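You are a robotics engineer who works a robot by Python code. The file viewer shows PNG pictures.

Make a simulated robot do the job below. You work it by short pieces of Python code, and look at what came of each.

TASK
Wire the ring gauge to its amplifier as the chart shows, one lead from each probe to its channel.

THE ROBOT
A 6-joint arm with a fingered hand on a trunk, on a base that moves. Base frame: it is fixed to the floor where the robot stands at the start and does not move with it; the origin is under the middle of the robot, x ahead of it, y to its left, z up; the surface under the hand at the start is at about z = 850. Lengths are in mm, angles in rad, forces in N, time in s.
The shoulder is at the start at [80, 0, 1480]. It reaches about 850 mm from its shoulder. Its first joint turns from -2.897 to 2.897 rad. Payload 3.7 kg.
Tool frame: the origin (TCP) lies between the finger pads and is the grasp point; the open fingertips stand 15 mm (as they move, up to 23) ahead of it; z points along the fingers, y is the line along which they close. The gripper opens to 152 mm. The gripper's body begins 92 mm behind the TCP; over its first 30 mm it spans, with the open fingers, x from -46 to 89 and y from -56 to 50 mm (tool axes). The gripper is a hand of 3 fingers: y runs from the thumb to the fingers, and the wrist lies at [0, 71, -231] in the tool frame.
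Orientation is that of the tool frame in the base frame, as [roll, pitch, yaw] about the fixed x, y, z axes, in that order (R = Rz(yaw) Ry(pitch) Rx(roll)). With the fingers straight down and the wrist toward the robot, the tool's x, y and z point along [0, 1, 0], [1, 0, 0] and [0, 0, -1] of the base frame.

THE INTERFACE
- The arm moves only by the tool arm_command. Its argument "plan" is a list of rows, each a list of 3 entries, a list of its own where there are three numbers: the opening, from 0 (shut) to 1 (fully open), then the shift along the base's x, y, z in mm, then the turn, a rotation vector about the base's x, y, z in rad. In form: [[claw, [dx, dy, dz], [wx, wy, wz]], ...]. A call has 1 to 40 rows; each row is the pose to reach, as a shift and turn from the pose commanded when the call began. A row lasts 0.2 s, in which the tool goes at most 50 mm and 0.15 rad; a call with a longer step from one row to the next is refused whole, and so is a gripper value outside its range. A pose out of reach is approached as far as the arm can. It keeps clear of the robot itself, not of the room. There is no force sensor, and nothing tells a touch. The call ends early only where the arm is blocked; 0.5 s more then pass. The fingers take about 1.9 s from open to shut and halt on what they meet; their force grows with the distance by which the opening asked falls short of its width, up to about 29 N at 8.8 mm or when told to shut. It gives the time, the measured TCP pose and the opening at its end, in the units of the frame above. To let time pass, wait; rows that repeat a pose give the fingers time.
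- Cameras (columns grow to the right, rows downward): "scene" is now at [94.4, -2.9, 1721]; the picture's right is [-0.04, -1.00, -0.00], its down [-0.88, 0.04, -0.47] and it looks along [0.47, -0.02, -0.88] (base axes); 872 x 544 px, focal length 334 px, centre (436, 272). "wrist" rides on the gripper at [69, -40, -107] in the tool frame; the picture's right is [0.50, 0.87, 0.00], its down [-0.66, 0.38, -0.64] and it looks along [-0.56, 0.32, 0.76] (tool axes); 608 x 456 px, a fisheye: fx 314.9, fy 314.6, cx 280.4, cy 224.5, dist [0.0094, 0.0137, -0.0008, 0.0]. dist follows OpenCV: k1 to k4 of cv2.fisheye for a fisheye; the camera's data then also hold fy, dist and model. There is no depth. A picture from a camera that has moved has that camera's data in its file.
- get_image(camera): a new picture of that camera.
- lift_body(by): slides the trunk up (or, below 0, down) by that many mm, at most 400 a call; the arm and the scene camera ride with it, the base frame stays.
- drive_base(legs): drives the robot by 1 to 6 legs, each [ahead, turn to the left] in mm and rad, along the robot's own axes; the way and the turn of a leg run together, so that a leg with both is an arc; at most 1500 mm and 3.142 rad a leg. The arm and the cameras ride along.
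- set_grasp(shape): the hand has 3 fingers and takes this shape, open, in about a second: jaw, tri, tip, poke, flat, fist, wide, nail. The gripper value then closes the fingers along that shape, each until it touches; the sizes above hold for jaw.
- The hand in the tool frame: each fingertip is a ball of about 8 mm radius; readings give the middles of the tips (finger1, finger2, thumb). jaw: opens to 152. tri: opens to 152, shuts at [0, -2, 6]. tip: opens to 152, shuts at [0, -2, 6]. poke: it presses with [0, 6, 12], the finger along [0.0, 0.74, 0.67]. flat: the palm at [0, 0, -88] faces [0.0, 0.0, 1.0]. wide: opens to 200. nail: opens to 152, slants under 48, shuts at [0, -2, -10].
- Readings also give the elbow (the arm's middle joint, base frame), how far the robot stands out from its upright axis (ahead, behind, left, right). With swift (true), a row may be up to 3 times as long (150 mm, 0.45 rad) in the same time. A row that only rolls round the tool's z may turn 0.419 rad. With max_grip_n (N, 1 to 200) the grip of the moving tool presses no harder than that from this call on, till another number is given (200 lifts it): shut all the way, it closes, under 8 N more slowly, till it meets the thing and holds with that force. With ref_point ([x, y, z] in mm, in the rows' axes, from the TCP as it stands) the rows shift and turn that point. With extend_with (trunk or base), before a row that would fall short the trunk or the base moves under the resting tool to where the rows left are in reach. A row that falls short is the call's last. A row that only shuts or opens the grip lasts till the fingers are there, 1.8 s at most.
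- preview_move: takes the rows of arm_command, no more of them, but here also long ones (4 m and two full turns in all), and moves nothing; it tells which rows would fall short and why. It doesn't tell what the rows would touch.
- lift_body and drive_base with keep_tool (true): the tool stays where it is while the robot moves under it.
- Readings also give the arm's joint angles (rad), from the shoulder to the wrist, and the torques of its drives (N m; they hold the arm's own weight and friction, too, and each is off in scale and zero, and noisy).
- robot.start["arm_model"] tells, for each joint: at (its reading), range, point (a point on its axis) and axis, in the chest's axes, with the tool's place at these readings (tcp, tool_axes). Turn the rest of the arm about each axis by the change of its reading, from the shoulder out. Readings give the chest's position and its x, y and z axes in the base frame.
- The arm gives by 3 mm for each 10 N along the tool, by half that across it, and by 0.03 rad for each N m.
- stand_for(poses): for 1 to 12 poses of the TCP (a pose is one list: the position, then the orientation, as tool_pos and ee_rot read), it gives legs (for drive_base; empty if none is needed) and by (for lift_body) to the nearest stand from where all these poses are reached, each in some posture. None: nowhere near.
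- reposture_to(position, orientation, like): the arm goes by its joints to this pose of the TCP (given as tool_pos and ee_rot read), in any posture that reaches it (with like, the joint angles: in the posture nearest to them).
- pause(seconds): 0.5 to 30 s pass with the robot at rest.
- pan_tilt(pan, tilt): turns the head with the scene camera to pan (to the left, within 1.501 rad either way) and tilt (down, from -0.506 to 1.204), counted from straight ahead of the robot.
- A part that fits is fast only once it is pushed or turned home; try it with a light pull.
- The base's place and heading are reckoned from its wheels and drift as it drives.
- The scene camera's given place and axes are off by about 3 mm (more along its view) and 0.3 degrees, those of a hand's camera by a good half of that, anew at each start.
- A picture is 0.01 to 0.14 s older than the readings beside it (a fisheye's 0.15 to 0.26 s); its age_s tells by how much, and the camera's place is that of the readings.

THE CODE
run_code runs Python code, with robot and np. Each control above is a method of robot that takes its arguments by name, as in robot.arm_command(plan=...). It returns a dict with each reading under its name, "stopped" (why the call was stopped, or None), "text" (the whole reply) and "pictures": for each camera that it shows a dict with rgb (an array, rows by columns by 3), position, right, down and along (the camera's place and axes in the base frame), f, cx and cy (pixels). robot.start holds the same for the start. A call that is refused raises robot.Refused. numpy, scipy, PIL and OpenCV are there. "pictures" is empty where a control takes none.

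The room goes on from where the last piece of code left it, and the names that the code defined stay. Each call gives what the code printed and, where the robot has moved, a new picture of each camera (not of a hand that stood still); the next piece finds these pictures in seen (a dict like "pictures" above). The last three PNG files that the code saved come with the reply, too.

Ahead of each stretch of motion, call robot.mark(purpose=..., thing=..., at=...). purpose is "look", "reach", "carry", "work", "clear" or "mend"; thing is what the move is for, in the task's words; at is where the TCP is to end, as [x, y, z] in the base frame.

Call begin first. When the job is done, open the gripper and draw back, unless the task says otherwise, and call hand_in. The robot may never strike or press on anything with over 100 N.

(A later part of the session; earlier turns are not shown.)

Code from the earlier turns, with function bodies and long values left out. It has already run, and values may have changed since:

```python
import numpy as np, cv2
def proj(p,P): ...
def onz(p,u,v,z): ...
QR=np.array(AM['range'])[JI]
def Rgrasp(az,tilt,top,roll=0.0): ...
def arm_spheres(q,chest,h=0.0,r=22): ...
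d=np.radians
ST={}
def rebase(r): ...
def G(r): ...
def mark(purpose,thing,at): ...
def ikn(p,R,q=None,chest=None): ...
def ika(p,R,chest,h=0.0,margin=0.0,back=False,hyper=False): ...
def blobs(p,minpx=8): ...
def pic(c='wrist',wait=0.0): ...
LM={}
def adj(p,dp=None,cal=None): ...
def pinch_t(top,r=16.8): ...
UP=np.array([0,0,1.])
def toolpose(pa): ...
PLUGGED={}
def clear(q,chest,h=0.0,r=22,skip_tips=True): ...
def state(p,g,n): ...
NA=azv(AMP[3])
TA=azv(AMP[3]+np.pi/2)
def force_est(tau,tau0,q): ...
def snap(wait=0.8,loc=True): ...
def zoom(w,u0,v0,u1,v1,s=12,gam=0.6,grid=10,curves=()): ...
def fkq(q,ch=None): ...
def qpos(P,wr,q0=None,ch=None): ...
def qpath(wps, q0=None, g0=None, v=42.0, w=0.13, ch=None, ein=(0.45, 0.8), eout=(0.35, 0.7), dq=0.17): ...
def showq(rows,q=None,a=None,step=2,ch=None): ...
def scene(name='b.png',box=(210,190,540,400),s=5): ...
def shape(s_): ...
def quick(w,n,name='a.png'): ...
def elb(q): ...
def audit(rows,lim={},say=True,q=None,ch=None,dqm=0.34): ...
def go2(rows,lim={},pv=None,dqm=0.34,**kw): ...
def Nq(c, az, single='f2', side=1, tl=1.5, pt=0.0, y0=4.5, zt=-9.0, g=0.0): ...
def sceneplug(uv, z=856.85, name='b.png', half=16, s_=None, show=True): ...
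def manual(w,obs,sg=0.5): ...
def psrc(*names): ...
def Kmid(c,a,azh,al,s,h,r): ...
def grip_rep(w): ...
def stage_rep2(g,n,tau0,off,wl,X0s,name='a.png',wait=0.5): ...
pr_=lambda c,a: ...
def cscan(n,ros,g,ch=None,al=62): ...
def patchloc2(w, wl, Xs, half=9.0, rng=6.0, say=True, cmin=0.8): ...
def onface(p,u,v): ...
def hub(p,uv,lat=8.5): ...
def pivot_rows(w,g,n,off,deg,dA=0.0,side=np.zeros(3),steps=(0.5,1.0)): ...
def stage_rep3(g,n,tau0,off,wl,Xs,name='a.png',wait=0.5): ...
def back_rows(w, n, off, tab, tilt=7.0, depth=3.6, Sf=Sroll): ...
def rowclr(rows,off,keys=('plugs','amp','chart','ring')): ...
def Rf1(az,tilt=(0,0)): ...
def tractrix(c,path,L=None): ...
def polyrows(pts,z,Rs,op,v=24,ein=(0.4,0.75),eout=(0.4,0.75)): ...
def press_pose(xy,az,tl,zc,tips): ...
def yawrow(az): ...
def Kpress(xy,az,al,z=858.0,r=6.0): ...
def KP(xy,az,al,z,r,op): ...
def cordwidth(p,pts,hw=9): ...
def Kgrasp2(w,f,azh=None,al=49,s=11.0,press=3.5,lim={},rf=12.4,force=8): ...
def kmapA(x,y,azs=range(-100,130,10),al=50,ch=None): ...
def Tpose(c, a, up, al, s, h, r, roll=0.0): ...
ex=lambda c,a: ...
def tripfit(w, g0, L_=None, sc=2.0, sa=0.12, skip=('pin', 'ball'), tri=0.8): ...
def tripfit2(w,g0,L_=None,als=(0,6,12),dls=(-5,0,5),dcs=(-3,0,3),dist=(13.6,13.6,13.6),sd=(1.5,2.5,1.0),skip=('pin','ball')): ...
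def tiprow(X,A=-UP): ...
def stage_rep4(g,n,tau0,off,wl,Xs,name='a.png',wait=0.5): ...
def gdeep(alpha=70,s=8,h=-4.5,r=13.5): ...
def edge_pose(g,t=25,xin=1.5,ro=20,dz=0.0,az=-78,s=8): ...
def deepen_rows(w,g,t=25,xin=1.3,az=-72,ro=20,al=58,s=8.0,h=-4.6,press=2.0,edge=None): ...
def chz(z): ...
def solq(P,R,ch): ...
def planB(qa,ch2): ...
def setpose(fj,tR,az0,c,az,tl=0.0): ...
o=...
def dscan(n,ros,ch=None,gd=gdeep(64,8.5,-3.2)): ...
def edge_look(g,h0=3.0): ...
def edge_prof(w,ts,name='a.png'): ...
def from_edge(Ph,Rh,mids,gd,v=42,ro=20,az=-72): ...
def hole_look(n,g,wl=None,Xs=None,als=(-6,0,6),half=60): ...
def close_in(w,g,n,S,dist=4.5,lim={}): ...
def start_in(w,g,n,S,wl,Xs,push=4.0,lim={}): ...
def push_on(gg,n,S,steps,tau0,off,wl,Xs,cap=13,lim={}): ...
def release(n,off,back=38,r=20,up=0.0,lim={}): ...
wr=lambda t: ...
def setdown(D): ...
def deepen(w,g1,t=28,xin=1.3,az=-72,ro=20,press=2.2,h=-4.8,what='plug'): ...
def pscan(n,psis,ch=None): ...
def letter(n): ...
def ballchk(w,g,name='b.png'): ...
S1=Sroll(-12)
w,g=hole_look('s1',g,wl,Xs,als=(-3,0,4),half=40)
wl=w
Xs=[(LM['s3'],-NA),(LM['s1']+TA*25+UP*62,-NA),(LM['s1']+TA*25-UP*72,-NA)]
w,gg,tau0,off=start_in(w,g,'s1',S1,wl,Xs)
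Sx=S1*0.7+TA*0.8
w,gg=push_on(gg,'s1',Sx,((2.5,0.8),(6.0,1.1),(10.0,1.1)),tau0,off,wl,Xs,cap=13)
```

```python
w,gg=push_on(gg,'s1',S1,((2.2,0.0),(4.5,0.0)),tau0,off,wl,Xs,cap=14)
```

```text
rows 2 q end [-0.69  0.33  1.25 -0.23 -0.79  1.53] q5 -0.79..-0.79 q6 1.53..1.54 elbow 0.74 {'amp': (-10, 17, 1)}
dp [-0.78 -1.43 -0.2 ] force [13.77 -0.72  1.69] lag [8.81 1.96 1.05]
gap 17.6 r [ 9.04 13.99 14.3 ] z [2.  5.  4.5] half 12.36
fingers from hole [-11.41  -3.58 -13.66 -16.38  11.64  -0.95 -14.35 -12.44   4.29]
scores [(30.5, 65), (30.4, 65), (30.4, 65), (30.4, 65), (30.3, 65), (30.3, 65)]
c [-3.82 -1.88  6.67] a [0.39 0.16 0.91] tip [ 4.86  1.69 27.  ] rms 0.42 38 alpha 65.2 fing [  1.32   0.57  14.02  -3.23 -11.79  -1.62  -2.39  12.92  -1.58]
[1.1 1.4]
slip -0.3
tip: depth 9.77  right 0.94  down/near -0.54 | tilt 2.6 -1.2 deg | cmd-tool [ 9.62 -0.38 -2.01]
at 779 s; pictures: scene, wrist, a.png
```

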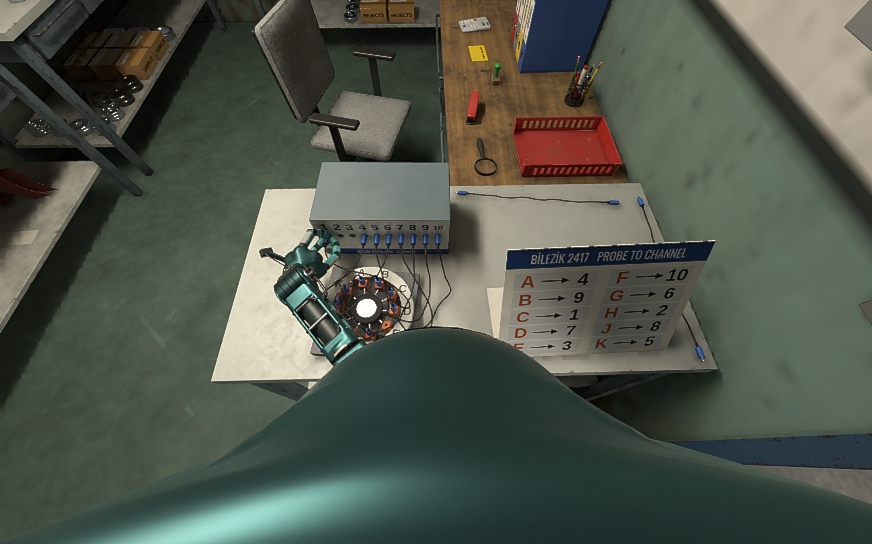

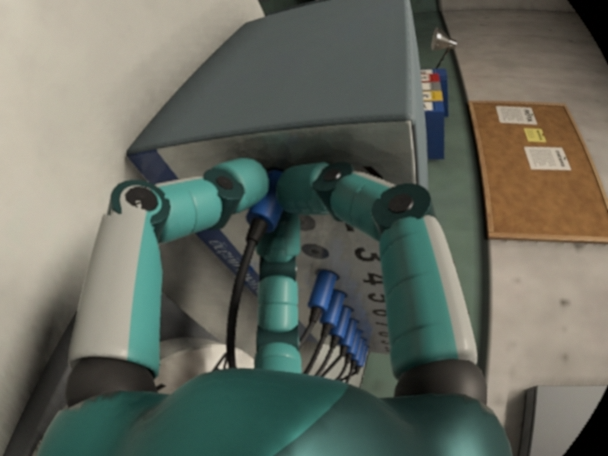

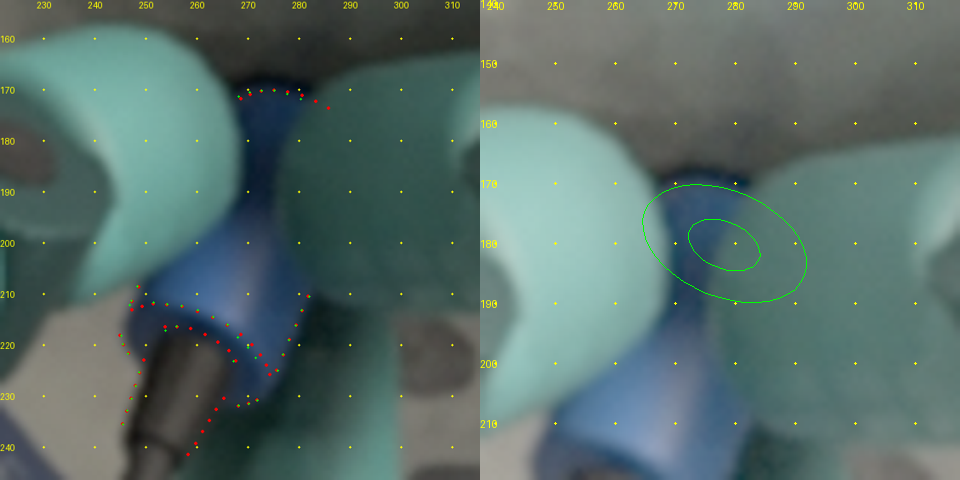

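```python
release('s1',off,back=36,r=21,up=6); w=snap(); patchloc2(w,wl,Xs); hh=quick(w,'s1'); PLUGGED['s1']=(LM['s1'].copy(),-NA.copy())
```

```text
rows 5 q end [-0.8   0.23  1.46 -0.29 -0.93  1.63] q5 -0.93..-0.79 q6 1.54..1.63 elbow 0.65 {'amp': (-6, 17, 0)}
[665.7 266.5 944.1] corr 0.65 [5.25 1.75]
[ 671.8  355.2 1006.1] corr 0.98 [3.5  0.25]
[671.8 355.2 872.1] corr 0.98 [3.   2.75]
loc ['_1', '_2'] [-2.33 -1.4   0.23] [ 0.3 -0.1 -1.8] res [0.54 0.22]
s1: tip depth 9.4 right 0.1 down 0.0; tilt right 1.7 down 0.3; rms 0.30 n 55 [0.8 1. ]
at 781 s; pictures: scene, wrist, a.png
```

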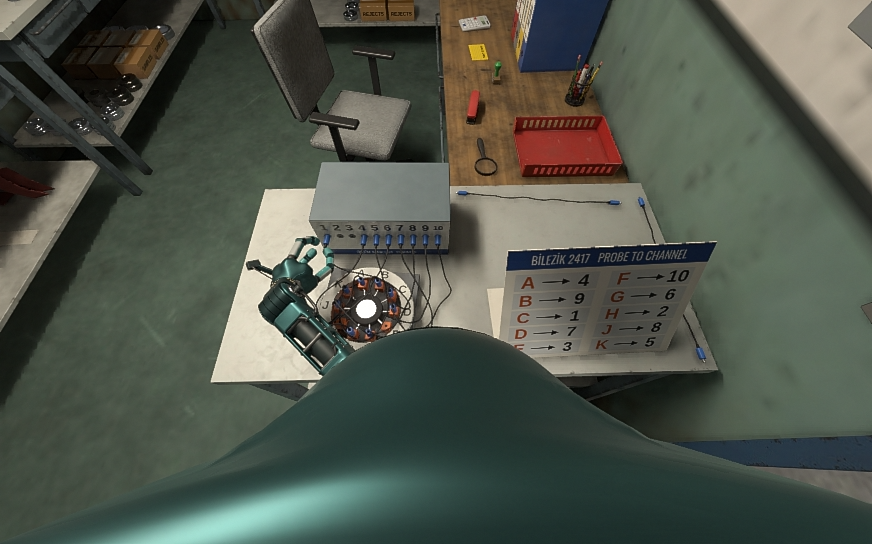

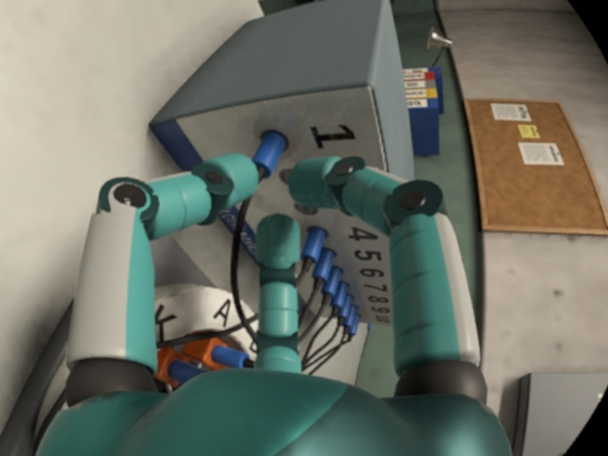

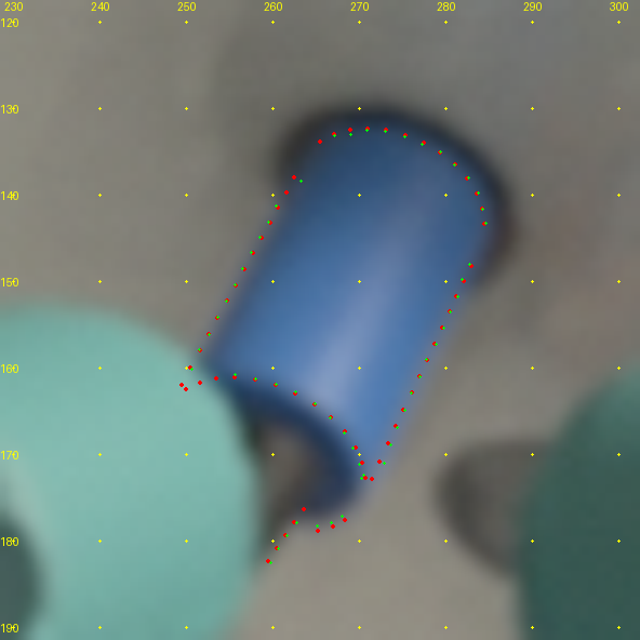

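```python
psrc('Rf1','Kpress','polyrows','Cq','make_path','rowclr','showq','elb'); print(QR)
s_=pic('scene',wait=0.2); zoom(s_,440,170,740,390,s=5,gam=0.9,grid=20).save('b.png')
for uv in ((461,193),(614,203),(642,203),(701,354)):
    try: sceneplug(uv,s_=s_,half=12)
    except Exception as e: print(e)
```

```text
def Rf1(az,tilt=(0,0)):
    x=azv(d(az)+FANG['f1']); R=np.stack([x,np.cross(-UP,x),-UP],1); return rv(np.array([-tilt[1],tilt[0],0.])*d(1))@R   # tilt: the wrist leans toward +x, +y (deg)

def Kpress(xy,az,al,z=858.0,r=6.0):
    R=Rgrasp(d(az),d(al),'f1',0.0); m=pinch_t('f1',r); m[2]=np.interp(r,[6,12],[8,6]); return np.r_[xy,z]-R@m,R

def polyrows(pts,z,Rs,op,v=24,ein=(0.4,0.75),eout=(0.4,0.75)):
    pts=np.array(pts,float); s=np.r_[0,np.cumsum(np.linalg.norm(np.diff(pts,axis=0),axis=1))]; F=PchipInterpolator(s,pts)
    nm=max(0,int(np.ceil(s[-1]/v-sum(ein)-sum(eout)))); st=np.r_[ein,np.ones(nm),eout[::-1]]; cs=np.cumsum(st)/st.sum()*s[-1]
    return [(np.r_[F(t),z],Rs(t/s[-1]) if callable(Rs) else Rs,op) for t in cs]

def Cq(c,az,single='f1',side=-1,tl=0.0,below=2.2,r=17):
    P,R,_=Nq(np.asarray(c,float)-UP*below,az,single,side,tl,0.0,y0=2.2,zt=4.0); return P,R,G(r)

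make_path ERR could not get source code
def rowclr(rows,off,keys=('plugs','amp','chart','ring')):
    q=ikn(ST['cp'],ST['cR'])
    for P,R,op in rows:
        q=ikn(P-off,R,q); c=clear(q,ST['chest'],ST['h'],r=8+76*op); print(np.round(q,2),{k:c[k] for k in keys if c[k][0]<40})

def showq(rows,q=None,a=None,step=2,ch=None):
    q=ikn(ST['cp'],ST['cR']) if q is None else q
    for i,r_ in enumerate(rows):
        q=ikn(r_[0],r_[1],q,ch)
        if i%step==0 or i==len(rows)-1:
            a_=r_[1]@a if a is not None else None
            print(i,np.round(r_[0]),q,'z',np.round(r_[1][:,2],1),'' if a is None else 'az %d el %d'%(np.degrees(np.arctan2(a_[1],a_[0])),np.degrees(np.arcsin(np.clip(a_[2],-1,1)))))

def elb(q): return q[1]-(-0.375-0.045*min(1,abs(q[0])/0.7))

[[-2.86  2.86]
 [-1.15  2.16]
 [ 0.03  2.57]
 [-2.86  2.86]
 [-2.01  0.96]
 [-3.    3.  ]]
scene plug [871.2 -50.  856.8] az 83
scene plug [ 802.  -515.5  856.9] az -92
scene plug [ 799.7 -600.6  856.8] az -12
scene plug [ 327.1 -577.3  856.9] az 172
at 781 s; pictures: b.png
```

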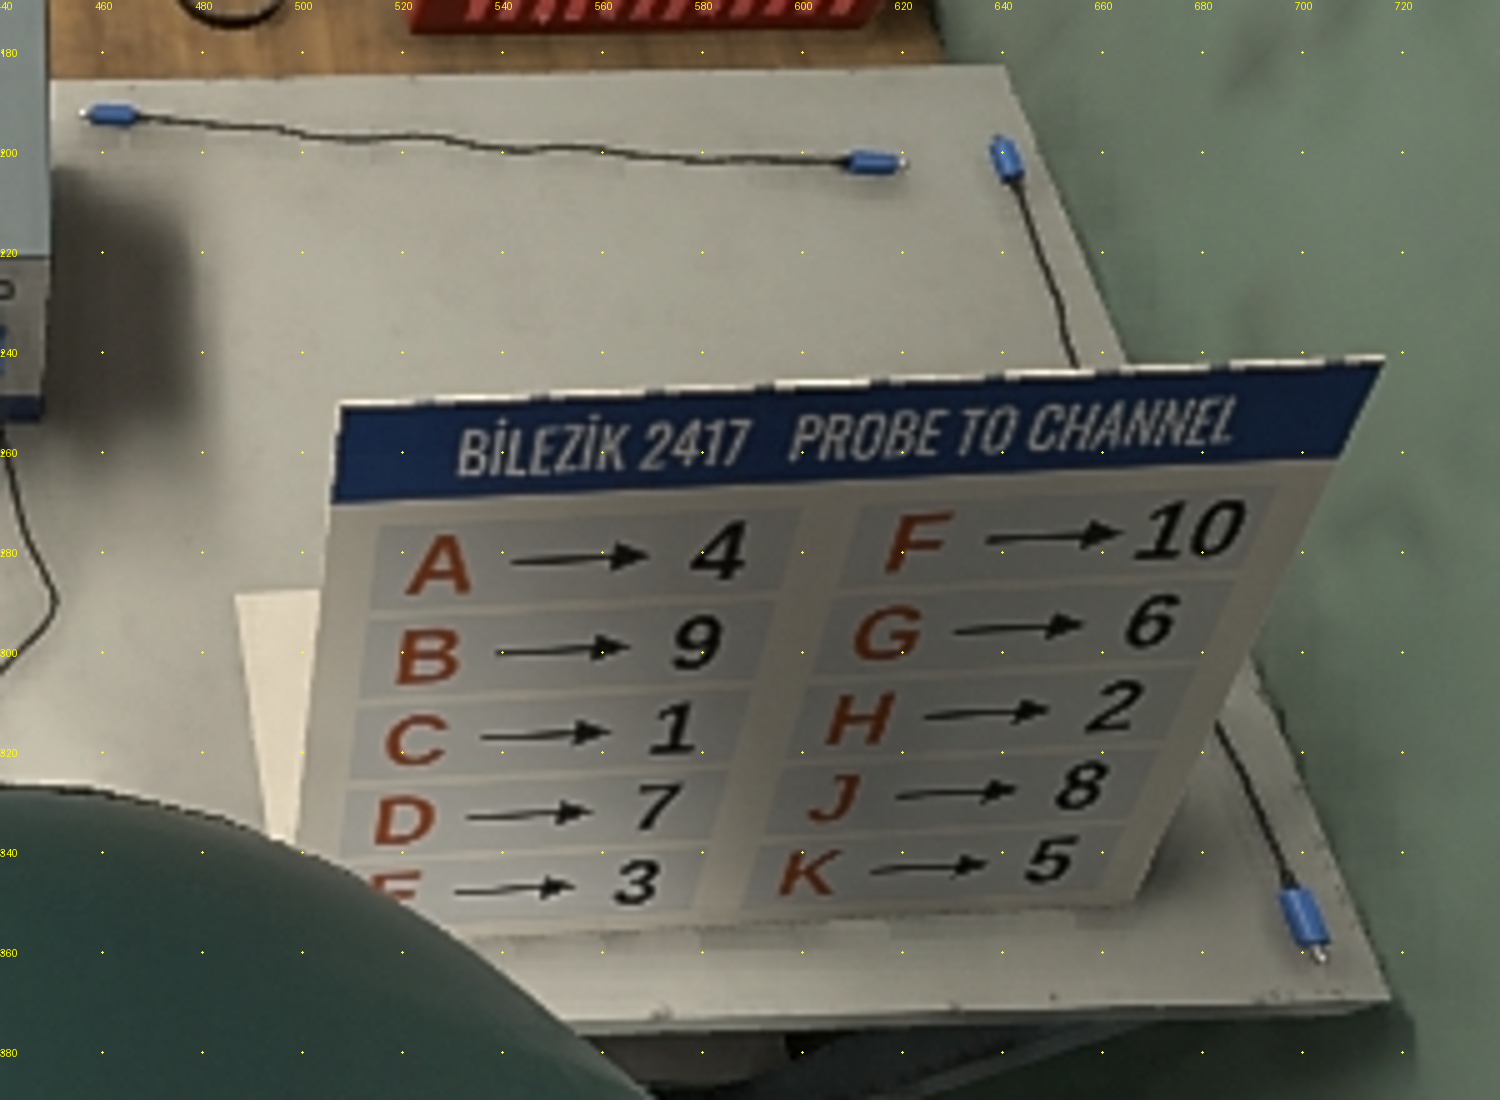

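```python
for zc in (1207,1250):
  for xy in ((876,-102),(765,-108)):
    for az_ in (-25,-15,-5):
      for al in (32,40,48):
        P,R=Kpress(xy,az_,al); s=[q for q in ika(P,R,chz(zc),ST['h'],margin=0.03) if abs(q[3])<2.3 and elb(q)>0 and q[2]>0.25 and q[4]<-0.15]
        if s: c_=clear(s[0],chz(zc),ST['h'],r=8); print(zc,xy,az_,al,np.round(s[0],2),c_['amp'],c_['chart'],c_['table'])
```

```text
1207 (765, -108) -25 32 [ 0.36  0.92  0.99  0.59 -1.69  1.06] (19, 34) (-9, 9) (26, 24)
1207 (765, -108) -25 40 [ 0.36  0.79  1.19  0.57 -1.64  1.03] (13, 34) (-6, 9) (19, 24)
1207 (765, -108) -25 48 [ 0.35  0.68  1.34  0.57 -1.55  0.97] (7, 34) (0, 9) (12, 24)
1207 (765, -108) -15 32 [ 0.39  0.97  0.88  0.62 -1.75  0.87] (19, 34) (-20, 8) (26, 24)
1207 (765, -108) -15 40 [ 0.4   0.83  1.11  0.64 -1.71  0.84] (16, 34) (-19, 9) (19, 24)
1207 (765, -108) -15 48 [ 0.41  0.72  1.26  0.66 -1.64  0.78] (13, 34) (-19, 9) (12, 24)
1207 (765, -108) -5 32 [ 0.41  1.05  0.71  0.62 -1.79  0.65] (22, 34) (-32, 8) (26, 24)
1207 (765, -108) -5 40 [ 0.43  0.9   0.98  0.67 -1.78  0.64] (22, 34) (-28, 8) (19, 24)
1207 (765, -108) -5 48 [ 0.45  0.78  1.14  0.72 -1.72  0.59] (21, 34) (-32, 9) (12, 24)
1250 (765, -108) -25 32 [ 0.36  0.89  0.88  0.58 -1.58  0.99] (19, 34) (-18, 9) (26, 24)
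1250 (765, -108) -25 40 [ 0.36  0.76  1.1   0.57 -1.53  0.96] (13, 34) (-10, 9) (19, 24)
1250 (765, -108) -25 48 [ 0.35  0.65  1.24  0.57 -1.44  0.9 ] (7, 34) (-4, 10) (12, 24)
1250 (765, -108) -15 32 [ 0.39  0.95  0.75  0.61 -1.63  0.79] (19, 34) (-29, 9) (26, 24)
1250 (765, -108) -15 40 [ 0.4   0.8   1.    0.63 -1.61  0.76] (16, 34) (-27, 9) (19, 24)
1250 (765, -108) -15 48 [ 0.41  0.69  1.16  0.65 -1.53  0.7 ] (13, 34) (-20, 9) (12, 24)
1250 (765, -108) -5 32 [ 0.41  1.06  0.52  0.61 -1.64  0.55] (22, 34) (-34, 9) (26, 24)
1250 (765, -108) -5 40 [ 0.43  0.88  0.85  0.66 -1.67  0.55] (22, 34) (-39, 9) (19, 24)
1250 (765, -108) -5 48 [ 0.45  0.76  1.02  0.71 -1.61  0.49] (21, 34) (-40, 9) (12, 24)
at 781 s; pictures: none, as the robot has not moved
```

```python
def Tpress(xy,az,al,z=858.0,r=8.0):
    R=Rgrasp(d(az),d(al),'th',0.0); m=pinch_t('th',r); m[2]=6.0; return np.r_[xy,z]-R@m,R
for zc in (1207,):
  for xy in ((876,-95),(876,-105),(765,-100)):
    for az_ in (-20,-12,-4):
      for al in (30,36,44):
        P,R=Tpress(xy,az_,al); s=[q for q in ika(P,R,chz(zc),ST['h'],margin=0.01) if abs(q[3])<2.3 and elb(q)>0 and q[2]>0.2 and q[4]<-0.1]
        if s: c_=clear(s[0],chz(zc),ST['h'],r=8); print(zc,xy,az_,al,np.round(s[0],2),c_['amp'],c_['chart'],c_['table'])
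```

```text
1207 (876, -95) -20 30 [ 0.18  1.11  0.37 -0.48 -0.29 -2.62] (1, 12) (44, 6) (26, 29)
1207 (876, -95) -20 36 [ 0.18  0.96  0.62 -0.51 -0.3  -2.61] (-13, 12) (49, 6) (22, 29)
1207 (876, -95) -20 44 [ 0.17  0.86  0.74 -0.86 -0.2  -2.27] (-15, 12) (54, 6) (15, 29)
1207 (876, -95) -12 44 [ 0.23  0.85  0.76  0.28 -0.15  2.86] (12, 12) (40, 6) (15, 29)
1207 (876, -95) -4 36 [ 0.27  0.98  0.59  0.74 -0.33  2.38] (36, 12) (19, 8) (22, 29)
1207 (876, -95) -4 44 [ 0.28  0.87  0.71  1.11 -0.26  2.02] (38, 12) (22, 8) (15, 29)
1207 (876, -105) -20 36 [ 0.19  0.98  0.59 -0.49 -0.27 -2.64] (-4, 12) (43, 6) (22, 29)
1207 (876, -105) -20 44 [ 0.19  0.87  0.71 -0.86 -0.18 -2.28] (-7, 12) (49, 6) (15, 29)
1207 (876, -105) -12 30 [ 0.24  1.15  0.27  0.24 -0.21  2.89] (29, 12) (24, 8) (26, 29)
1207 (876, -105) -12 36 [ 0.24  0.97  0.61  0.22 -0.26  2.92] (20, 12) (30, 6) (22, 29)
1207 (876, -105) -12 44 [ 0.24  0.86  0.73  0.43 -0.14  2.71] (20, 12) (34, 8) (15, 29)
1207 (876, -105) -4 36 [ 0.29  1.01  0.53  0.84 -0.32  2.27] (45, 12) (12, 8) (22, 29)
1207 (876, -105) -4 44 [ 0.3   0.89  0.67  1.21 -0.27  1.92] (47, 12) (15, 8) (15, 29)
1207 (765, -100) -20 44 [ 0.23  0.45  1.51 -0.19 -0.5  -2.96] (23, 16) (45, 10) (7, 6)
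1207 (765, -100) -12 36 [ 0.29  0.53  1.47  0.17 -0.69  2.99] (44, 16) (23, 10) (22, 29)
1207 (765, -100) -12 44 [ 0.3   0.45  1.5   0.24 -0.5   2.92] (43, 33) (25, 10) (8, 6)
1207 (765, -100) -4 30 [ 0.34  0.62  1.4   0.38 -0.84  2.78] (51, 29) (8, 10) (26, 29)
1207 (765, -100) -4 36 [ 0.35  0.55  1.44  0.45 -0.73  2.72] (51, 29) (5, 10) (22, 29)
1207 (765, -100) -4 44 [ 0.37  0.47  1.47  0.62 -0.57  2.57] (51, 29) (4, 10) (11, 6)
at 781 s; pictures: none, as the robot has not moved
```

```python
for zc in (1150,1175,1200):
  for xy,az_,al in (((876,-103),-11.5,31),((876,-103),-11.5,35),((820,-98),-12.5,26),((765,-92),-13,18),((765,-92),-13,24)):
        P,R=Tpress(xy,az_,al); s=[q for q in ika(P,R,chz(zc),ST['h'],margin=0.0) if abs(q[3])<2.3 and elb(q)>0 and q[2]>0.2 and q[4]<-0.1]
        if s: c_=clear(s[0],chz(zc),ST['h'],r=8); S_=arm_spheres(s[0],chz(zc),ST['h'],8); print(zc,xy,az_,al,np.round(s[0],2),c_['amp'],c_['chart'],c_['table'],c_['ring'],c_['plugs'],np.round(S_[6]))
        else: print(zc,xy,'--')
```

```text
1150 (876, -103) --
1150 (876, -103) --
1150 (820, -98) --
1150 (765, -92) --
1150 (765, -92) --
1175 (876, -103) -11.5 31 [ 0.24  1.05  0.62  0.14 -0.44  2.99] (23, 11) (27, 6) (25, 29) (128, 6) (71, 11) [ 446.    1. 1035.   58.]
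1175 (876, -103) -11.5 35 [ 0.24  0.97  0.74  0.16 -0.41  2.98] (20, 12) (29, 6) (22, 29) (111, 6) (60, 11) [ 435.    4. 1012.   58.]
1175 (820, -98) --
1175 (765, -92) --
1175 (765, -92) --
1200 (876, -103) -11.5 31 [ 0.24  1.07  0.48  0.19 -0.32  2.94] (25, 12) (27, 6) (25, 29) (153, 6) (79, 11) [ 449.    1. 1067.   58.]
1200 (876, -103) -11.5 35 [ 0.24  0.98  0.63  0.21 -0.3   2.93] (20, 12) (29, 6) (22, 29) (131, 6) (66, 11) [ 436.    4. 1039.   58.]
1200 (820, -98) --
1200 (765, -92) --
1200 (765, -92) --
at 781 s; pictures: none, as the robot has not moved
```

```python
mp=np.array([0,4.0,6.0])
def rakeq(xy,z,wr,ch):
    P=np.r_[xy,z]
    for _ in range(6): q=qpos(P,wr,ch=ch); P=np.r_[xy,z]-fkq(q,ch)[1]@mp
    return q
def rk(xy,wr,ch,z=858):
    try: q=rakeq(xy,z,wr,ch)
    except AssertionError: print(xy,wr,'--'); return
    R=fkq(q,ch)[1]; c_=clear(q,ch,ST['h'],r=8)
    print(round(ch[2]),xy,np.round(q,2),'al %.0f az %.0f pair dz %.1f dir %.0f'%(np.degrees(np.arccos(-R[2,2])),np.degrees(np.arctan2(R[1,2],R[0,2])),14*R[2,0],np.degrees(np.arctan2(R[1,0],R[0,0]))),c_['amp'],c_['chart'],c_['table'],c_['ring'],c_['plugs'])
for zc in (1175,1195):
  for q4 in (0.1,0.25):
    rk((876,-100),(q4,-0.42 if zc<1190 else -0.36,2.92),chz(zc)); rk((820,-94),(q4,-0.75,2.92),chz(zc)); rk((768,-86),(q4,-1.0,2.92),chz(zc))
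```

```text
1175 (876, -100) [ 0.22  0.98  0.74  0.1  -0.42  2.92] al 35 az -19 pair dz 1.6 dir -99 (7, 12) (36, 6) (18, 29) (106, 6) (52, 11)
1175 (820, -94) [ 0.23  0.79  1.17  0.1  -0.75  2.92] al 30 az -20 pair dz 1.6 dir -98 (19, 13) (40, 6) (21, 29) (78, 6) (58, 11)
1175 (768, -86) [ 0.24  0.7   1.43  0.1  -1.    2.92] al 25 az -21 pair dz 1.6 dir -97 (23, 15) (39, 9) (25, 29) (74, 6) (71, 12)
1175 (876, -100) [ 0.25  0.98  0.72  0.25 -0.42  2.92] al 34 az -7 pair dz -0.5 dir -100 (26, 12) (25, 6) (21, 19) (115, 6) (66, 11)
1175 (820, -94) [ 0.28  0.8   1.16  0.25 -0.75  2.92] al 30 az -5 pair dz -0.3 dir -98 (39, 29) (27, 8) (25, 19) (90, 6) (74, 11)
1175 (768, -86) [ 0.3   0.7   1.42  0.25 -1.    2.92] al 25 az -4 pair dz -0.2 dir -96 (36, 29) (21, 9) (29, 6) (87, 6) (89, 33)
(876, -100) (0.1, -0.36, 2.92) --
1195 (820, -94) [ 0.23  0.84  1.06  0.1  -0.75  2.92] al 26 az -20 pair dz 1.5 dir -98 (20, 12) (38, 6) (25, 29) (96, 6) (67, 11)
1195 (768, -86) [ 0.24  0.72  1.34  0.1  -1.    2.92] al 22 az -22 pair dz 1.5 dir -96 (27, 33) (36, 9) (28, 29) (83, 6) (79, 12)
(876, -100) (0.25, -0.36, 2.92) --
1195 (820, -94) [ 0.28  0.84  1.04  0.25 -0.75  2.92] al 26 az -4 pair dz -0.5 dir -98 (40, 29) (23, 8) (27, 19) (107, 6) (83, 11)
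1195 (768, -86) [ 0.3   0.73  1.32  0.25 -1.    2.92] al 22 az -2 pair dz -0.4 dir -96 (37, 29) (17, 9) (31, 19) (96, 6) (95, 11)
at 781 s; pictures: none, as the robot has not moved
```

```python
ch2=chz(1175); ql=rakeq((874,-100),858+36,(0.22,-0.47,2.92),ch2); print(ql)
for z in np.linspace(ST['chest'][2],1175,6): c_=clear(ql,chz(z),ST['h'],r=8); print(round(z),c_['amp'],c_['chart'],c_['plugs'],c_['table'],c_['ring'])
q0=ikn(ST['cp'],ST['cR']); wr=lambda t:q0[3:]+(ql[3:]-q0[3:])*t
rowsA=qpath([(qpos((600,335,1025),wr(0.06)),G(21)),(qpos((650,250,1100),wr(0.3)),G(16)),(qpos((780,60,1130),wr(0.7)),0.0),(ql,0.0)],v=48,w=0.145,dq=0.2)
showq(rowsA); audit(rowsA)
mark('reach',"cord of the far spare lead, to rake it within reach",fkq(ql,ch2)[0]-UP*36); go2(rowsA,max_grip_n=15)
s_=scene('b.png',box=(295,205,475,375),s=7)
```

```text
[ 0.25  0.9   0.96  0.22 -0.47  2.92]
1426 (152, 28) (108, 9) (282, 10) (305, 29) (311, 6)
1376 (106, 29) (65, 9) (235, 10) (255, 29) (264, 6)
1326 (64, 29) (31, 9) (189, 10) (205, 29) (218, 6)
1275 (39, 29) (19, 9) (145, 11) (154, 29) (174, 6)
1225 (39, 29) (27, 9) (102, 11) (104, 29) (133, 6)
1175 (23, 12) (30, 6) (66, 11) (54, 29) (98, 6)
0 [609. 341. 984.] [-0.8   0.19  1.56 -0.29 -0.92  1.65] z [ 0.9 -0.2 -0.4] 
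2 [ 604.  334. 1044.] [-0.78  0.12  1.79 -0.25 -0.89  1.75] z [ 0.9 -0.2 -0.3] 
4 [ 628.  297. 1087.] [-0.68  0.13  1.9  -0.2  -0.84  1.88] z [ 0.9 -0.2 -0.3] 
6 [ 654.  242. 1100.] [-0.53  0.14  1.94 -0.13 -0.78  2.05] z [ 0.9 -0.3 -0.4] 
8 [ 693.  185. 1103.] [-0.36  0.21  1.88 -0.06 -0.72  2.21] z [ 0.8 -0.3 -0.5] 
10 [ 740.  119. 1114.] [-0.19  0.32  1.78  0.   -0.66  2.38] z [ 0.8 -0.3 -0.6] 
12 [ 787.   49. 1133.] [-0.03  0.46  1.63  0.08 -0.6   2.56] z [ 0.7 -0.3 -0.6] 
14 [ 837.  -25. 1141.] [ 0.12  0.66  1.34  0.15 -0.53  2.74] z [ 0.7 -0.2 -0.7] 
16 [ 869.  -87. 1149.] [ 0.23  0.86  1.02  0.21 -0.48  2.89] z [ 0.6 -0.1 -0.8] 
17 [ 873. -100. 1152.] [ 0.25  0.9   0.96  0.22 -0.47  2.92] z [ 0.6 -0.1 -0.8] 
rows 18 q end [ 0.25  0.9   0.96  0.22 -0.47  2.92] q5 -0.92..-0.47 q6 1.65..2.92 elbow 0.54 {}
rows 18 q end [ 0.25  0.9   0.96  0.22 -0.47  2.92] q5 -0.92..-0.47 q6 1.65..2.92 elbow 0.54 {}
at 785 s; pictures: scene, wrist, b.png
```

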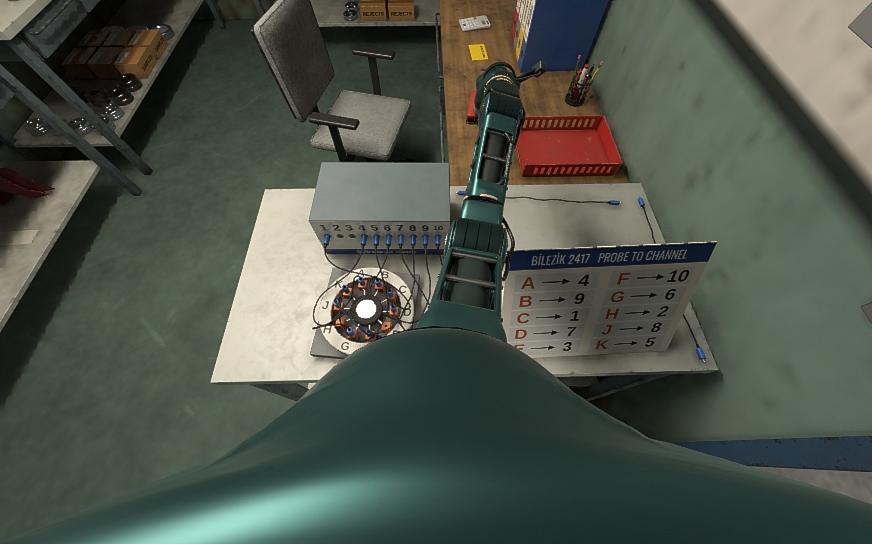

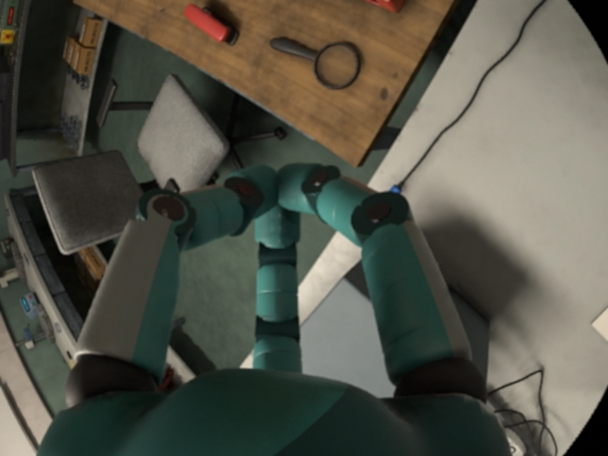

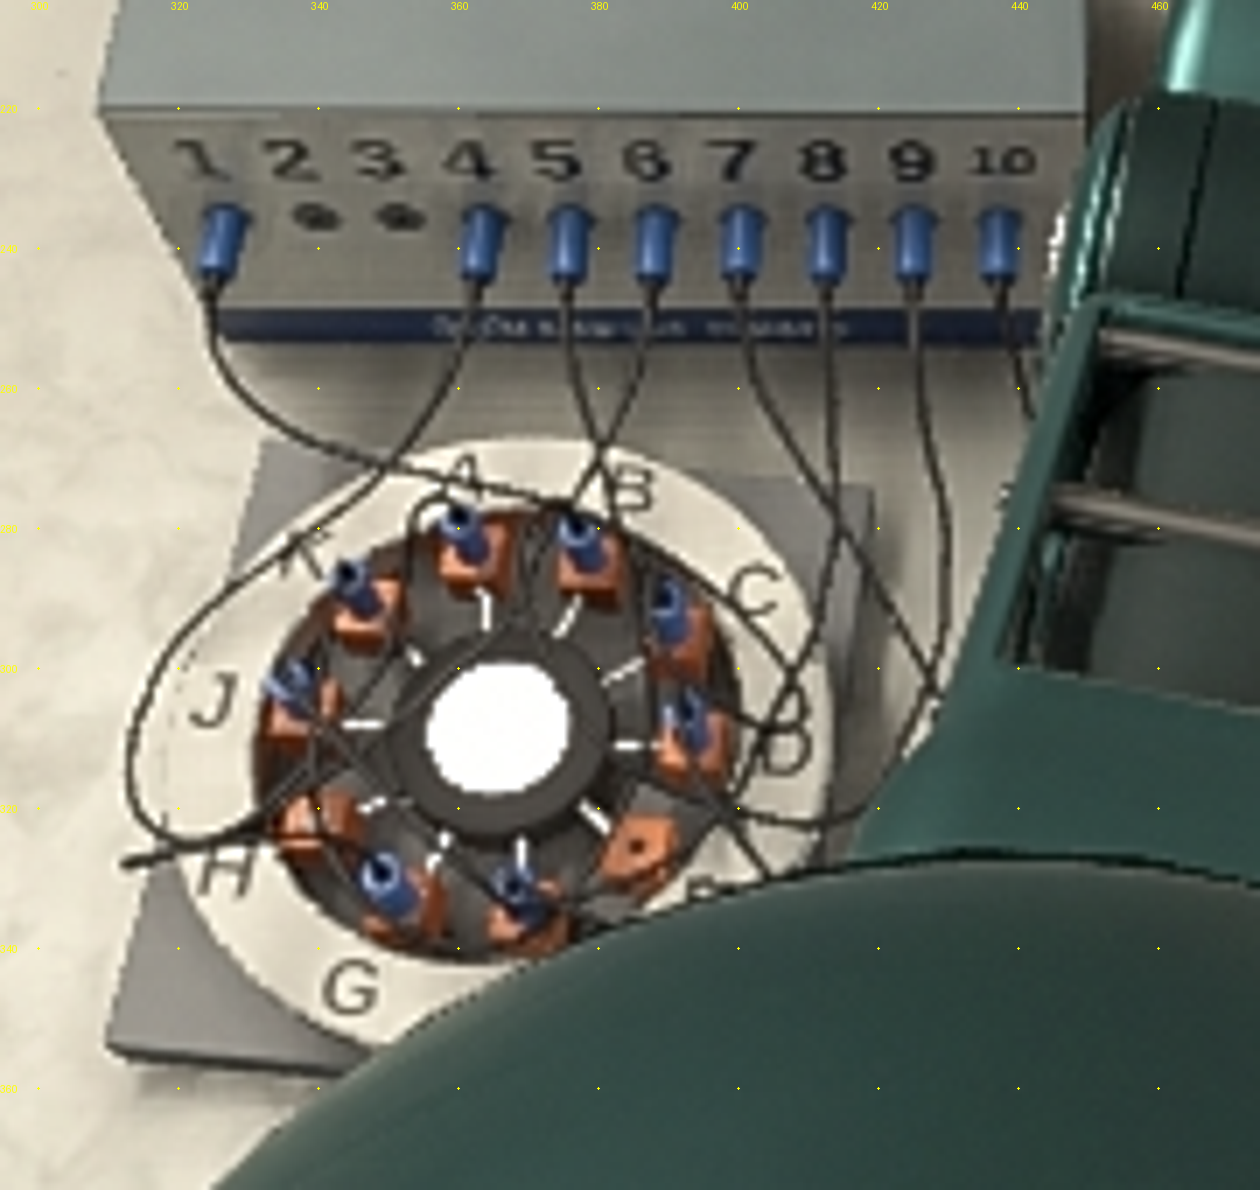

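```python
print(ST['chest'],ST['p']); r=robot.lift_body(by=-249); rebase(r); print(ST['chest'],ST['cp']-ST['p'])
w=snap(); pa=adj(w); tp,tR=toolpose(pa); print(tp,(w['tips']@tR.T+tp).ravel(),w['tips'].ravel())
cur=[(proj(pa,[(x,y,852) for y in np.linspace(-60,-200,15)]),(0,255,0)) for x in (850,870)]+[(proj(pa,[(x,y,852) for x in np.linspace(840,900,15)]),(255,0,0)) for y in (-100,-150)]
zoom(w,150,0,500,330,s=3,gam=0.7,curves=cur).save('a.png')
```

```text
[  63.6   84.6 1426. ] [ 873.8  -99.2 1154.7]
t 788.5 p [873.2, -99.0, 907.0] e [-2.432, -0.007, -1.743] gap 0.2 tips [[5.6, 3.3, 7.1], [-5.9, 2.5, 7.2], [0.4, -5.9, 6.7]] 
  q [0.246, 0.894, 0.0, 0.967, 0.216, -0.461, 2.923] tau [0.63, 20.01, -0.68, 6.25, -0.04, 1.26, 0.03] chest [65.2, 85.4, 1180.2] stop None
[  65.2   85.4 1180.2] [0. 0. 0.]
[874.17 -98.75 906.38] [ 875.3  -104.69  898.89  877.93  -93.47  899.25  882.81 -100.67  905.15] [ 5.6  3.3  7.1 -5.9  2.5  7.2  0.4 -5.9  6.7]
at 789 s; pictures: scene, wrist, a.png
```

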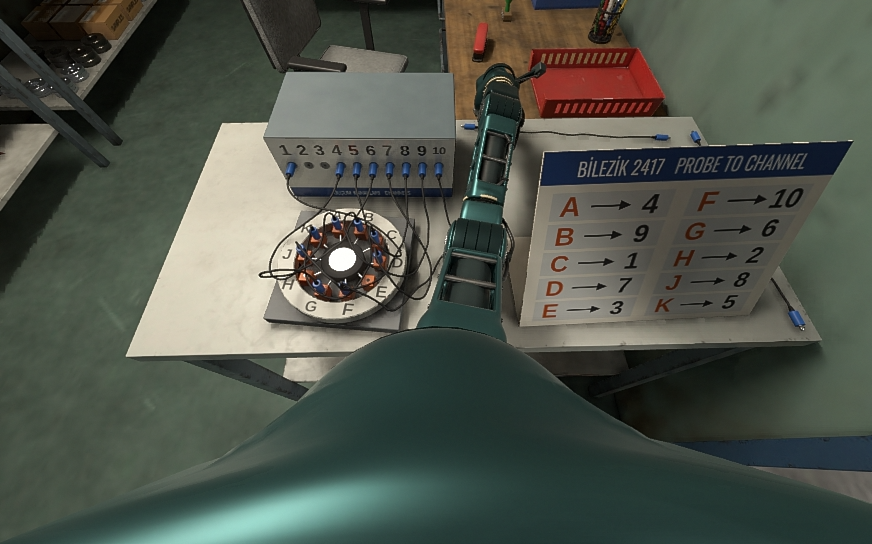

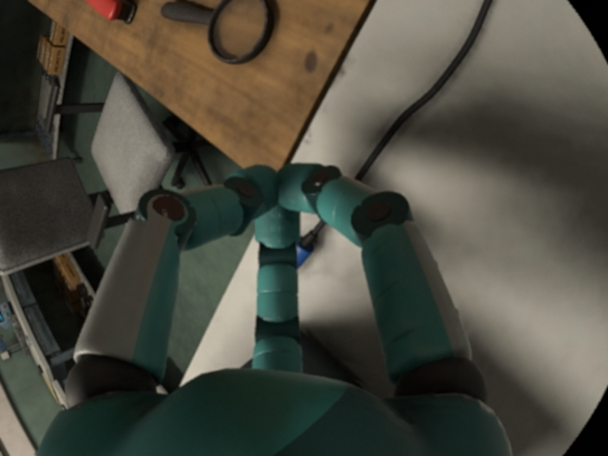

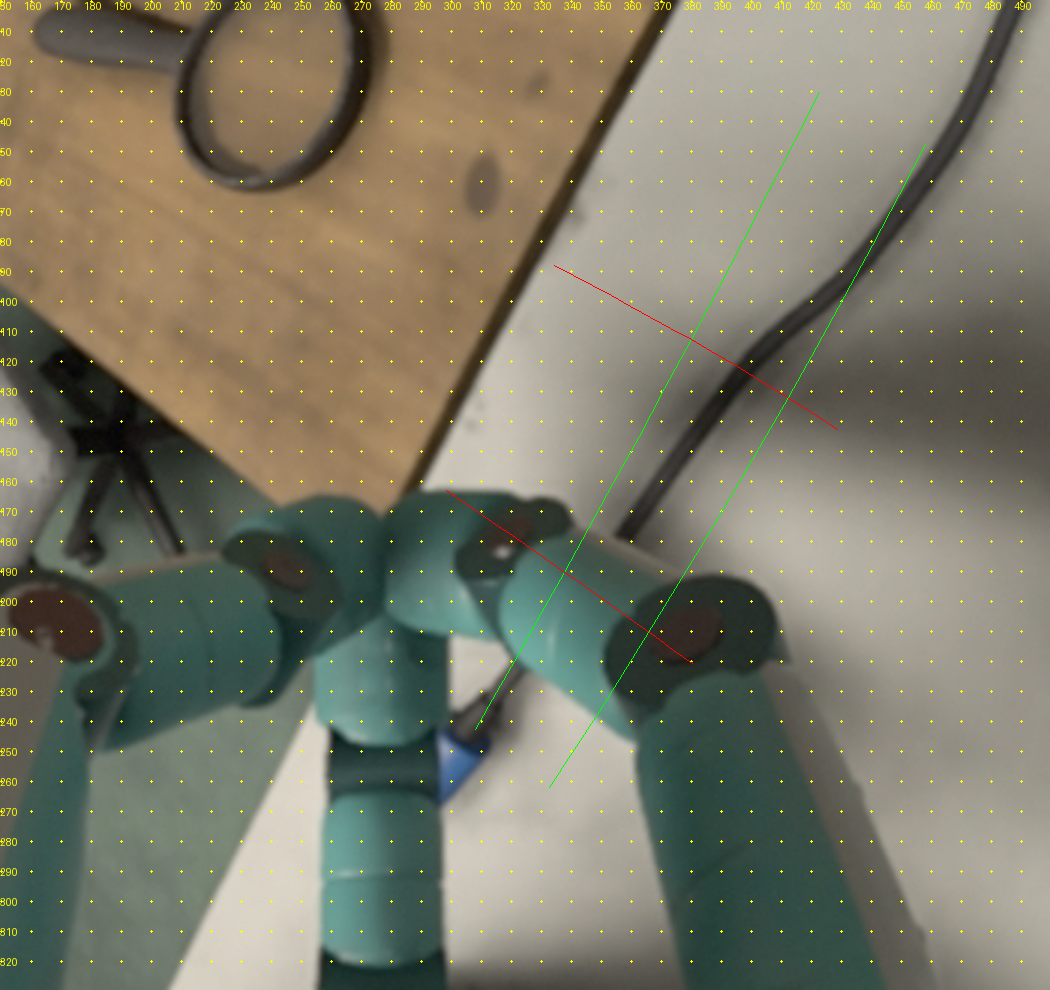

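```python
mp=w['tips'][:2].mean(0); off=ST['cp']-tp; ch=ST['chest']; q0=ikn(ST['cp'],ST['cR'])
wp=[(rakeq((877,-99),870,(0.22,-0.43,2.92),ch),0.0),(rakeq((876,-99),857.0,(0.22,-0.41,2.92),ch),0.0)]
r1=qpath(wp,v=16,ein=(0.6,),eout=(0.3,0.6))
wp2=[(rakeq((x,y),856.8,(q4,q5,2.92),ch),0.0) for x,y,q4,q5 in ((860,-98,0.22,-0.5),(840,-97,0.215,-0.62),(815,-96,0.21,-0.76),(790,-96,0.2,-0.88),(764,-96,0.19,-1.0))]
r2=qpath(wp2,q0=wp[-1][0],v=17,ein=(0.4,0.75),eout=(0.4,0.75))
print([tuple(np.round(P+R@mp,1)) for P,R,_ in r1+r2]); tau0=ST['r']['joint torques']
go2(r1,{'chart':18,'table':-3},max_grip_n=15); print('force',force_est(ST['r']['joint torques'],tau0,ST['q']),ST['cp']-ST['p'])
mark('work',"cord of the far spare lead, raked within reach",r2[-1][0]); go2(r2,{'chart':18,'table':-3},max_grip_n=15)
w=snap(); zoom(w,100,0,550,400,s=2,gam=0.6).save('a.png'); print(ST['cp']-ST['p'])
```

```text
[(np.float64(876.4), np.float64(-99.2), np.float64(892.4)), (np.float64(877.1), np.float64(-99.0), np.float64(880.2)), (np.float64(876.9), np.float64(-99.0), np.float64(868.0)), (np.float64(876.4), np.float64(-99.0), np.float64(860.6)), (np.float64(876.0), np.float64(-99.0), np.float64(857.0)), (np.float64(870.6), np.float64(-98.8), np.float64(856.7)), (np.float64(859.2), np.float64(-97.9), np.float64(856.9)), (np.float64(843.7), np.float64(-97.2), np.float64(856.8)), (np.float64(828.2), np.float64(-96.5), np.float64(856.8)), (np.float64(812.8), np.float64(-95.9), np.float64(856.8)), (np.float64(797.3), np.float64(-96.0), np.float64(856.8)), (np.float64(781.8), np.float64(-96.0), np.float64(856.8)), (np.float64(770.2), np.float64(-96.0), np.float64(856.8)), (np.float64(764.0), np.float64(-96.0), np.float64(856.8))]
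rows 5 q end [ 0.24  0.94  0.77  0.22 -0.41  2.92] q5 -0.46..-0.41 q6 2.92..2.92 elbow 1.29 {'amp': (20, 12, 2), 'table': (21, 19, 4)}
force [-3.83 -0.27 -2.64] [-1.87 -0.26 -2.69]
rows 9 q end [ 0.3   0.68  1.43  0.19 -1.    2.92] q5 -1.00..-0.44 q6 2.92..2.92 elbow 1.08 {'amp': (21, 12, 0), 'chart': (23, 9, 8), 'table': (20, 19, 0)}
[-0.45 -0.31 -3.79]
at 792 s; pictures: scene, wrist, a.png
```

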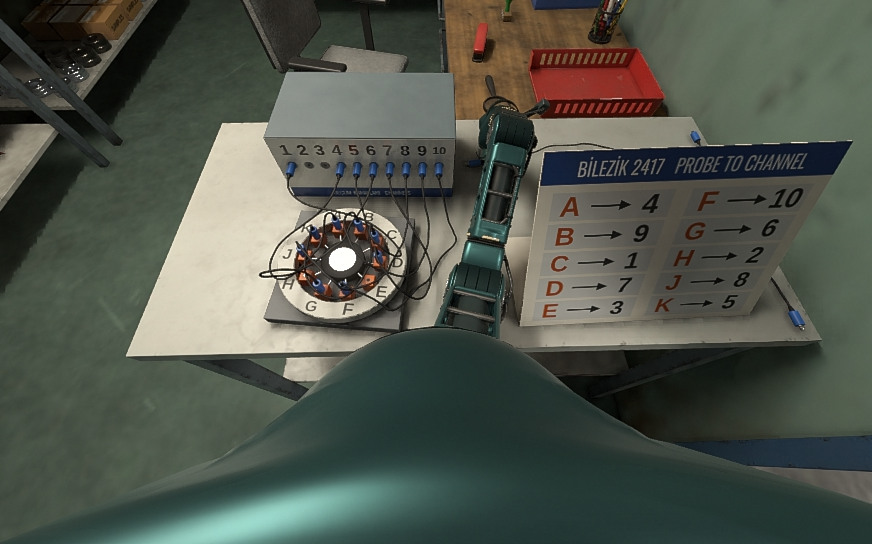

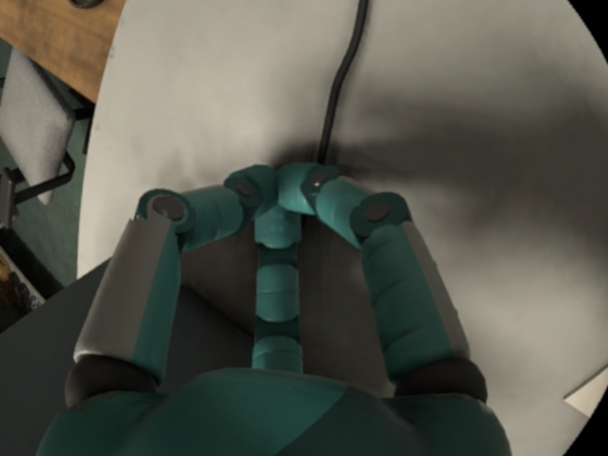

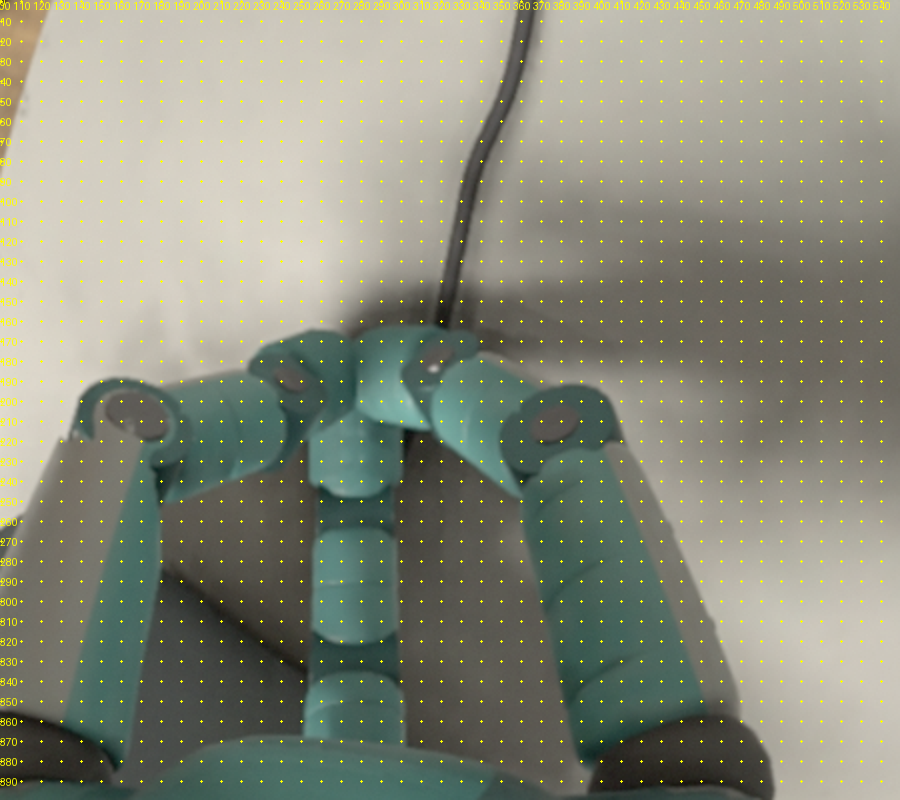

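```python
c,az,s_=sceneplug((472,163),half=10); Pn,Rn,_=Nq((c[0],-92,856.85),90,'th',-1,tl=5,y0=3.9)
qh=solq(np.array([Pn[0],-92,905]),Rn,ST['chest']); print(qh,clear(qh,ST['chest'],ST['h'],r=84))
rows=qpath([(rakeq((767,-96),872,(0.19,-1.06,2.92),ST['chest']),0.0),(qh,0.0)],v=22); showq(rows)
mark('reach','plug of the far spare lead',Pn); go2(rows,{'chart':17,'table':-3}); shape('nail')
w=snap(); o=[(onz(adj(w),*c_,856.85),a_) for c_,a_ in blobs(adj(w),25) if a_>400]; print(o)
```

```text
scene plug [744.  -48.7 856.9] az 107
[ 0.31  0.95  1.21  0.24 -1.41  2.86] {'amp': (22, 27), 'chart': (7, 9), 'gauge': (138, 6), 'wall': (457, 34), 'table': (81, 29), 'stand': (80, 9), 'ring': (125, 6), 'plugs': (72, 29)}
0 [766. -96. 872.] [ 0.3   0.71  1.43  0.19 -1.03  2.92] z [ 0.4 -0.1 -0.9] 
2 [762. -95. 897.] [ 0.3   0.84  1.34  0.2  -1.21  2.9 ] z [ 0.3 -0.  -1. ] 
4 [745. -93. 904.] [ 0.31  0.94  1.23  0.23 -1.38  2.87] z [ 0.1 -0.  -1. ] 
5 [741. -92. 905.] [ 0.31  0.95  1.21  0.24 -1.41  2.86] z [ 0.1 -0.  -1. ] 
rows 6 q end [ 0.31  0.95  1.21  0.24 -1.41  2.86] q5 -1.41..-1.03 q6 2.86..2.92 elbow 1.10 {'chart': (7, 9, 5)}
Traceback (most recent call last):
  File "code580", line 4, in <module>
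    mark('reach','plug of the far spare lead',Pn); go2(rows,{'chart':17,'table':-3}); shape('nail')
                                                   ~~~^^^^^^^^^^^^^^^^^^^^^^^^^^^^^^
  File "code195", line 18, in go2
    audit(rows,lim,dqm=dqm); return run(rows,pv=(len(rows)>6 if pv is None else pv),quiet=True,**kw)
    ~~~~~^^^^^^^^^^^^^^^^^^
  File "code195", line 15, in audit
    if bad: raise RuntimeError('audit: '+'; '.join(bad))
            ^^^^^^^^^^^^^^^^^^^^^^^^^^^^^^^^^^^^^^^^^^^^
RuntimeError: audit: chart (7, 9, 5)
at 792 s; pictures: none, as the robot has not moved
```

```python
ch=ST['chest']
for P in ((765,-88,905),(780,-88,905)):
  for wr_ in ((0.08,-1.25,2.92),(0.14,-1.25,2.9)):
    q=qpos(P,wr_); c_=clear(q,ch,ST['h'],r=84); print(P,np.round(q,2),np.round(fkq(q)[1][:,2],2),c_['amp'],c_['chart'])
for az_ in (88,95,102):
  for tl,pt in ((2,0),(2,-3),(2,3)):
    P,R,_=Nq((744,-49,856.85),az_,'th',-1,tl=tl,pt=pt,y0=3.9); q=solq(P,R,ch); c_=clear(q,ch,ST['h'],r=21); print(az_,tl,pt,np.round(q,2),c_['amp'],c_['chart'])
```

```text
(765, -88, 905) [ 0.24  0.87  1.31  0.08 -1.25  2.92] [ 0.22 -0.13 -0.97] (14, 28) (33, 9)
(765, -88, 905) [ 0.26  0.87  1.31  0.14 -1.25  2.9 ] [ 0.24 -0.09 -0.97] (14, 28) (26, 9)
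(780, -88, 905) [ 0.24  1.07  0.95  0.08 -1.25  2.92] [ 0.07 -0.09 -0.99] (12, 28) (27, 6)
(780, -88, 905) [ 0.26  1.07  0.95  0.14 -1.25  2.9 ] [ 0.08 -0.05 -1.  ] (13, 27) (21, 6)
88 2 0 [ 0.22  0.87  1.17  0.14 -1.32  2.95] (-1, 29) (39, 6)
88 2 -3 [ 0.2   0.86  1.19  0.09 -1.32  2.94] (-3, 29) (45, 6)
88 2 3 [ 0.24  0.88  1.15  0.2  -1.32  2.95] (0, 29) (33, 6)
95 2 0 [ 0.24  0.88  1.15  0.24 -1.34  2.82] (3, 29) (34, 6)
95 2 -3 [ 0.22  0.87  1.18  0.19 -1.34  2.81] (2, 29) (40, 6)
95 2 3 [ 0.26  0.9   1.12  0.29 -1.34  2.82] (5, 29) (28, 6)
102 2 0 [ 0.26  0.9   1.12  0.33 -1.36  2.69] (8, 29) (28, 6)
102 2 -3 [ 0.24  0.88  1.16  0.28 -1.35  2.69] (3, 32) (35, 6)
102 2 3 [ 0.28  0.92  1.08  0.38 -1.36  2.69] (10, 29) (22, 6)
at 792 s; pictures: none, as the robot has not moved
```

```python
qh=qpos((760,-89,905),(0.13,-1.27,2.88)); print(clear(qh,ch,ST['h'],r=84))
rows=qpath([(rakeq((766,-96),872,(0.18,-1.06,2.92),ST['chest']),0.0),(qh,0.0)],v=22)
mark('reach','plug of the far spare lead',(744,-49,848)); go2(rows,{'chart':19,'table':-3}); shape('nail')
w=snap(); o=[(onz(adj(w),*c_,856.85),a_) for c_,a_ in blobs(adj(w),25) if a_>400]; print(o)
```

```text
{'amp': (16, 28), 'chart': (27, 9), 'gauge': (107, 6), 'wall': (469, 17), 'table': (68, 29), 'stand': (98, 10), 'ring': (96, 6), 'plugs': (79, 29)}
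rows 4 q end [ 0.26  0.86  1.34  0.13 -1.27  2.88] q5 -1.27..-1.03 q6 2.88..2.92 elbow 1.10 {'chart': (22, 9, 0)}
[(array([747.27, -44.37, 856.85]), np.int32(764))]
at 795 s; pictures: scene, wrist
```

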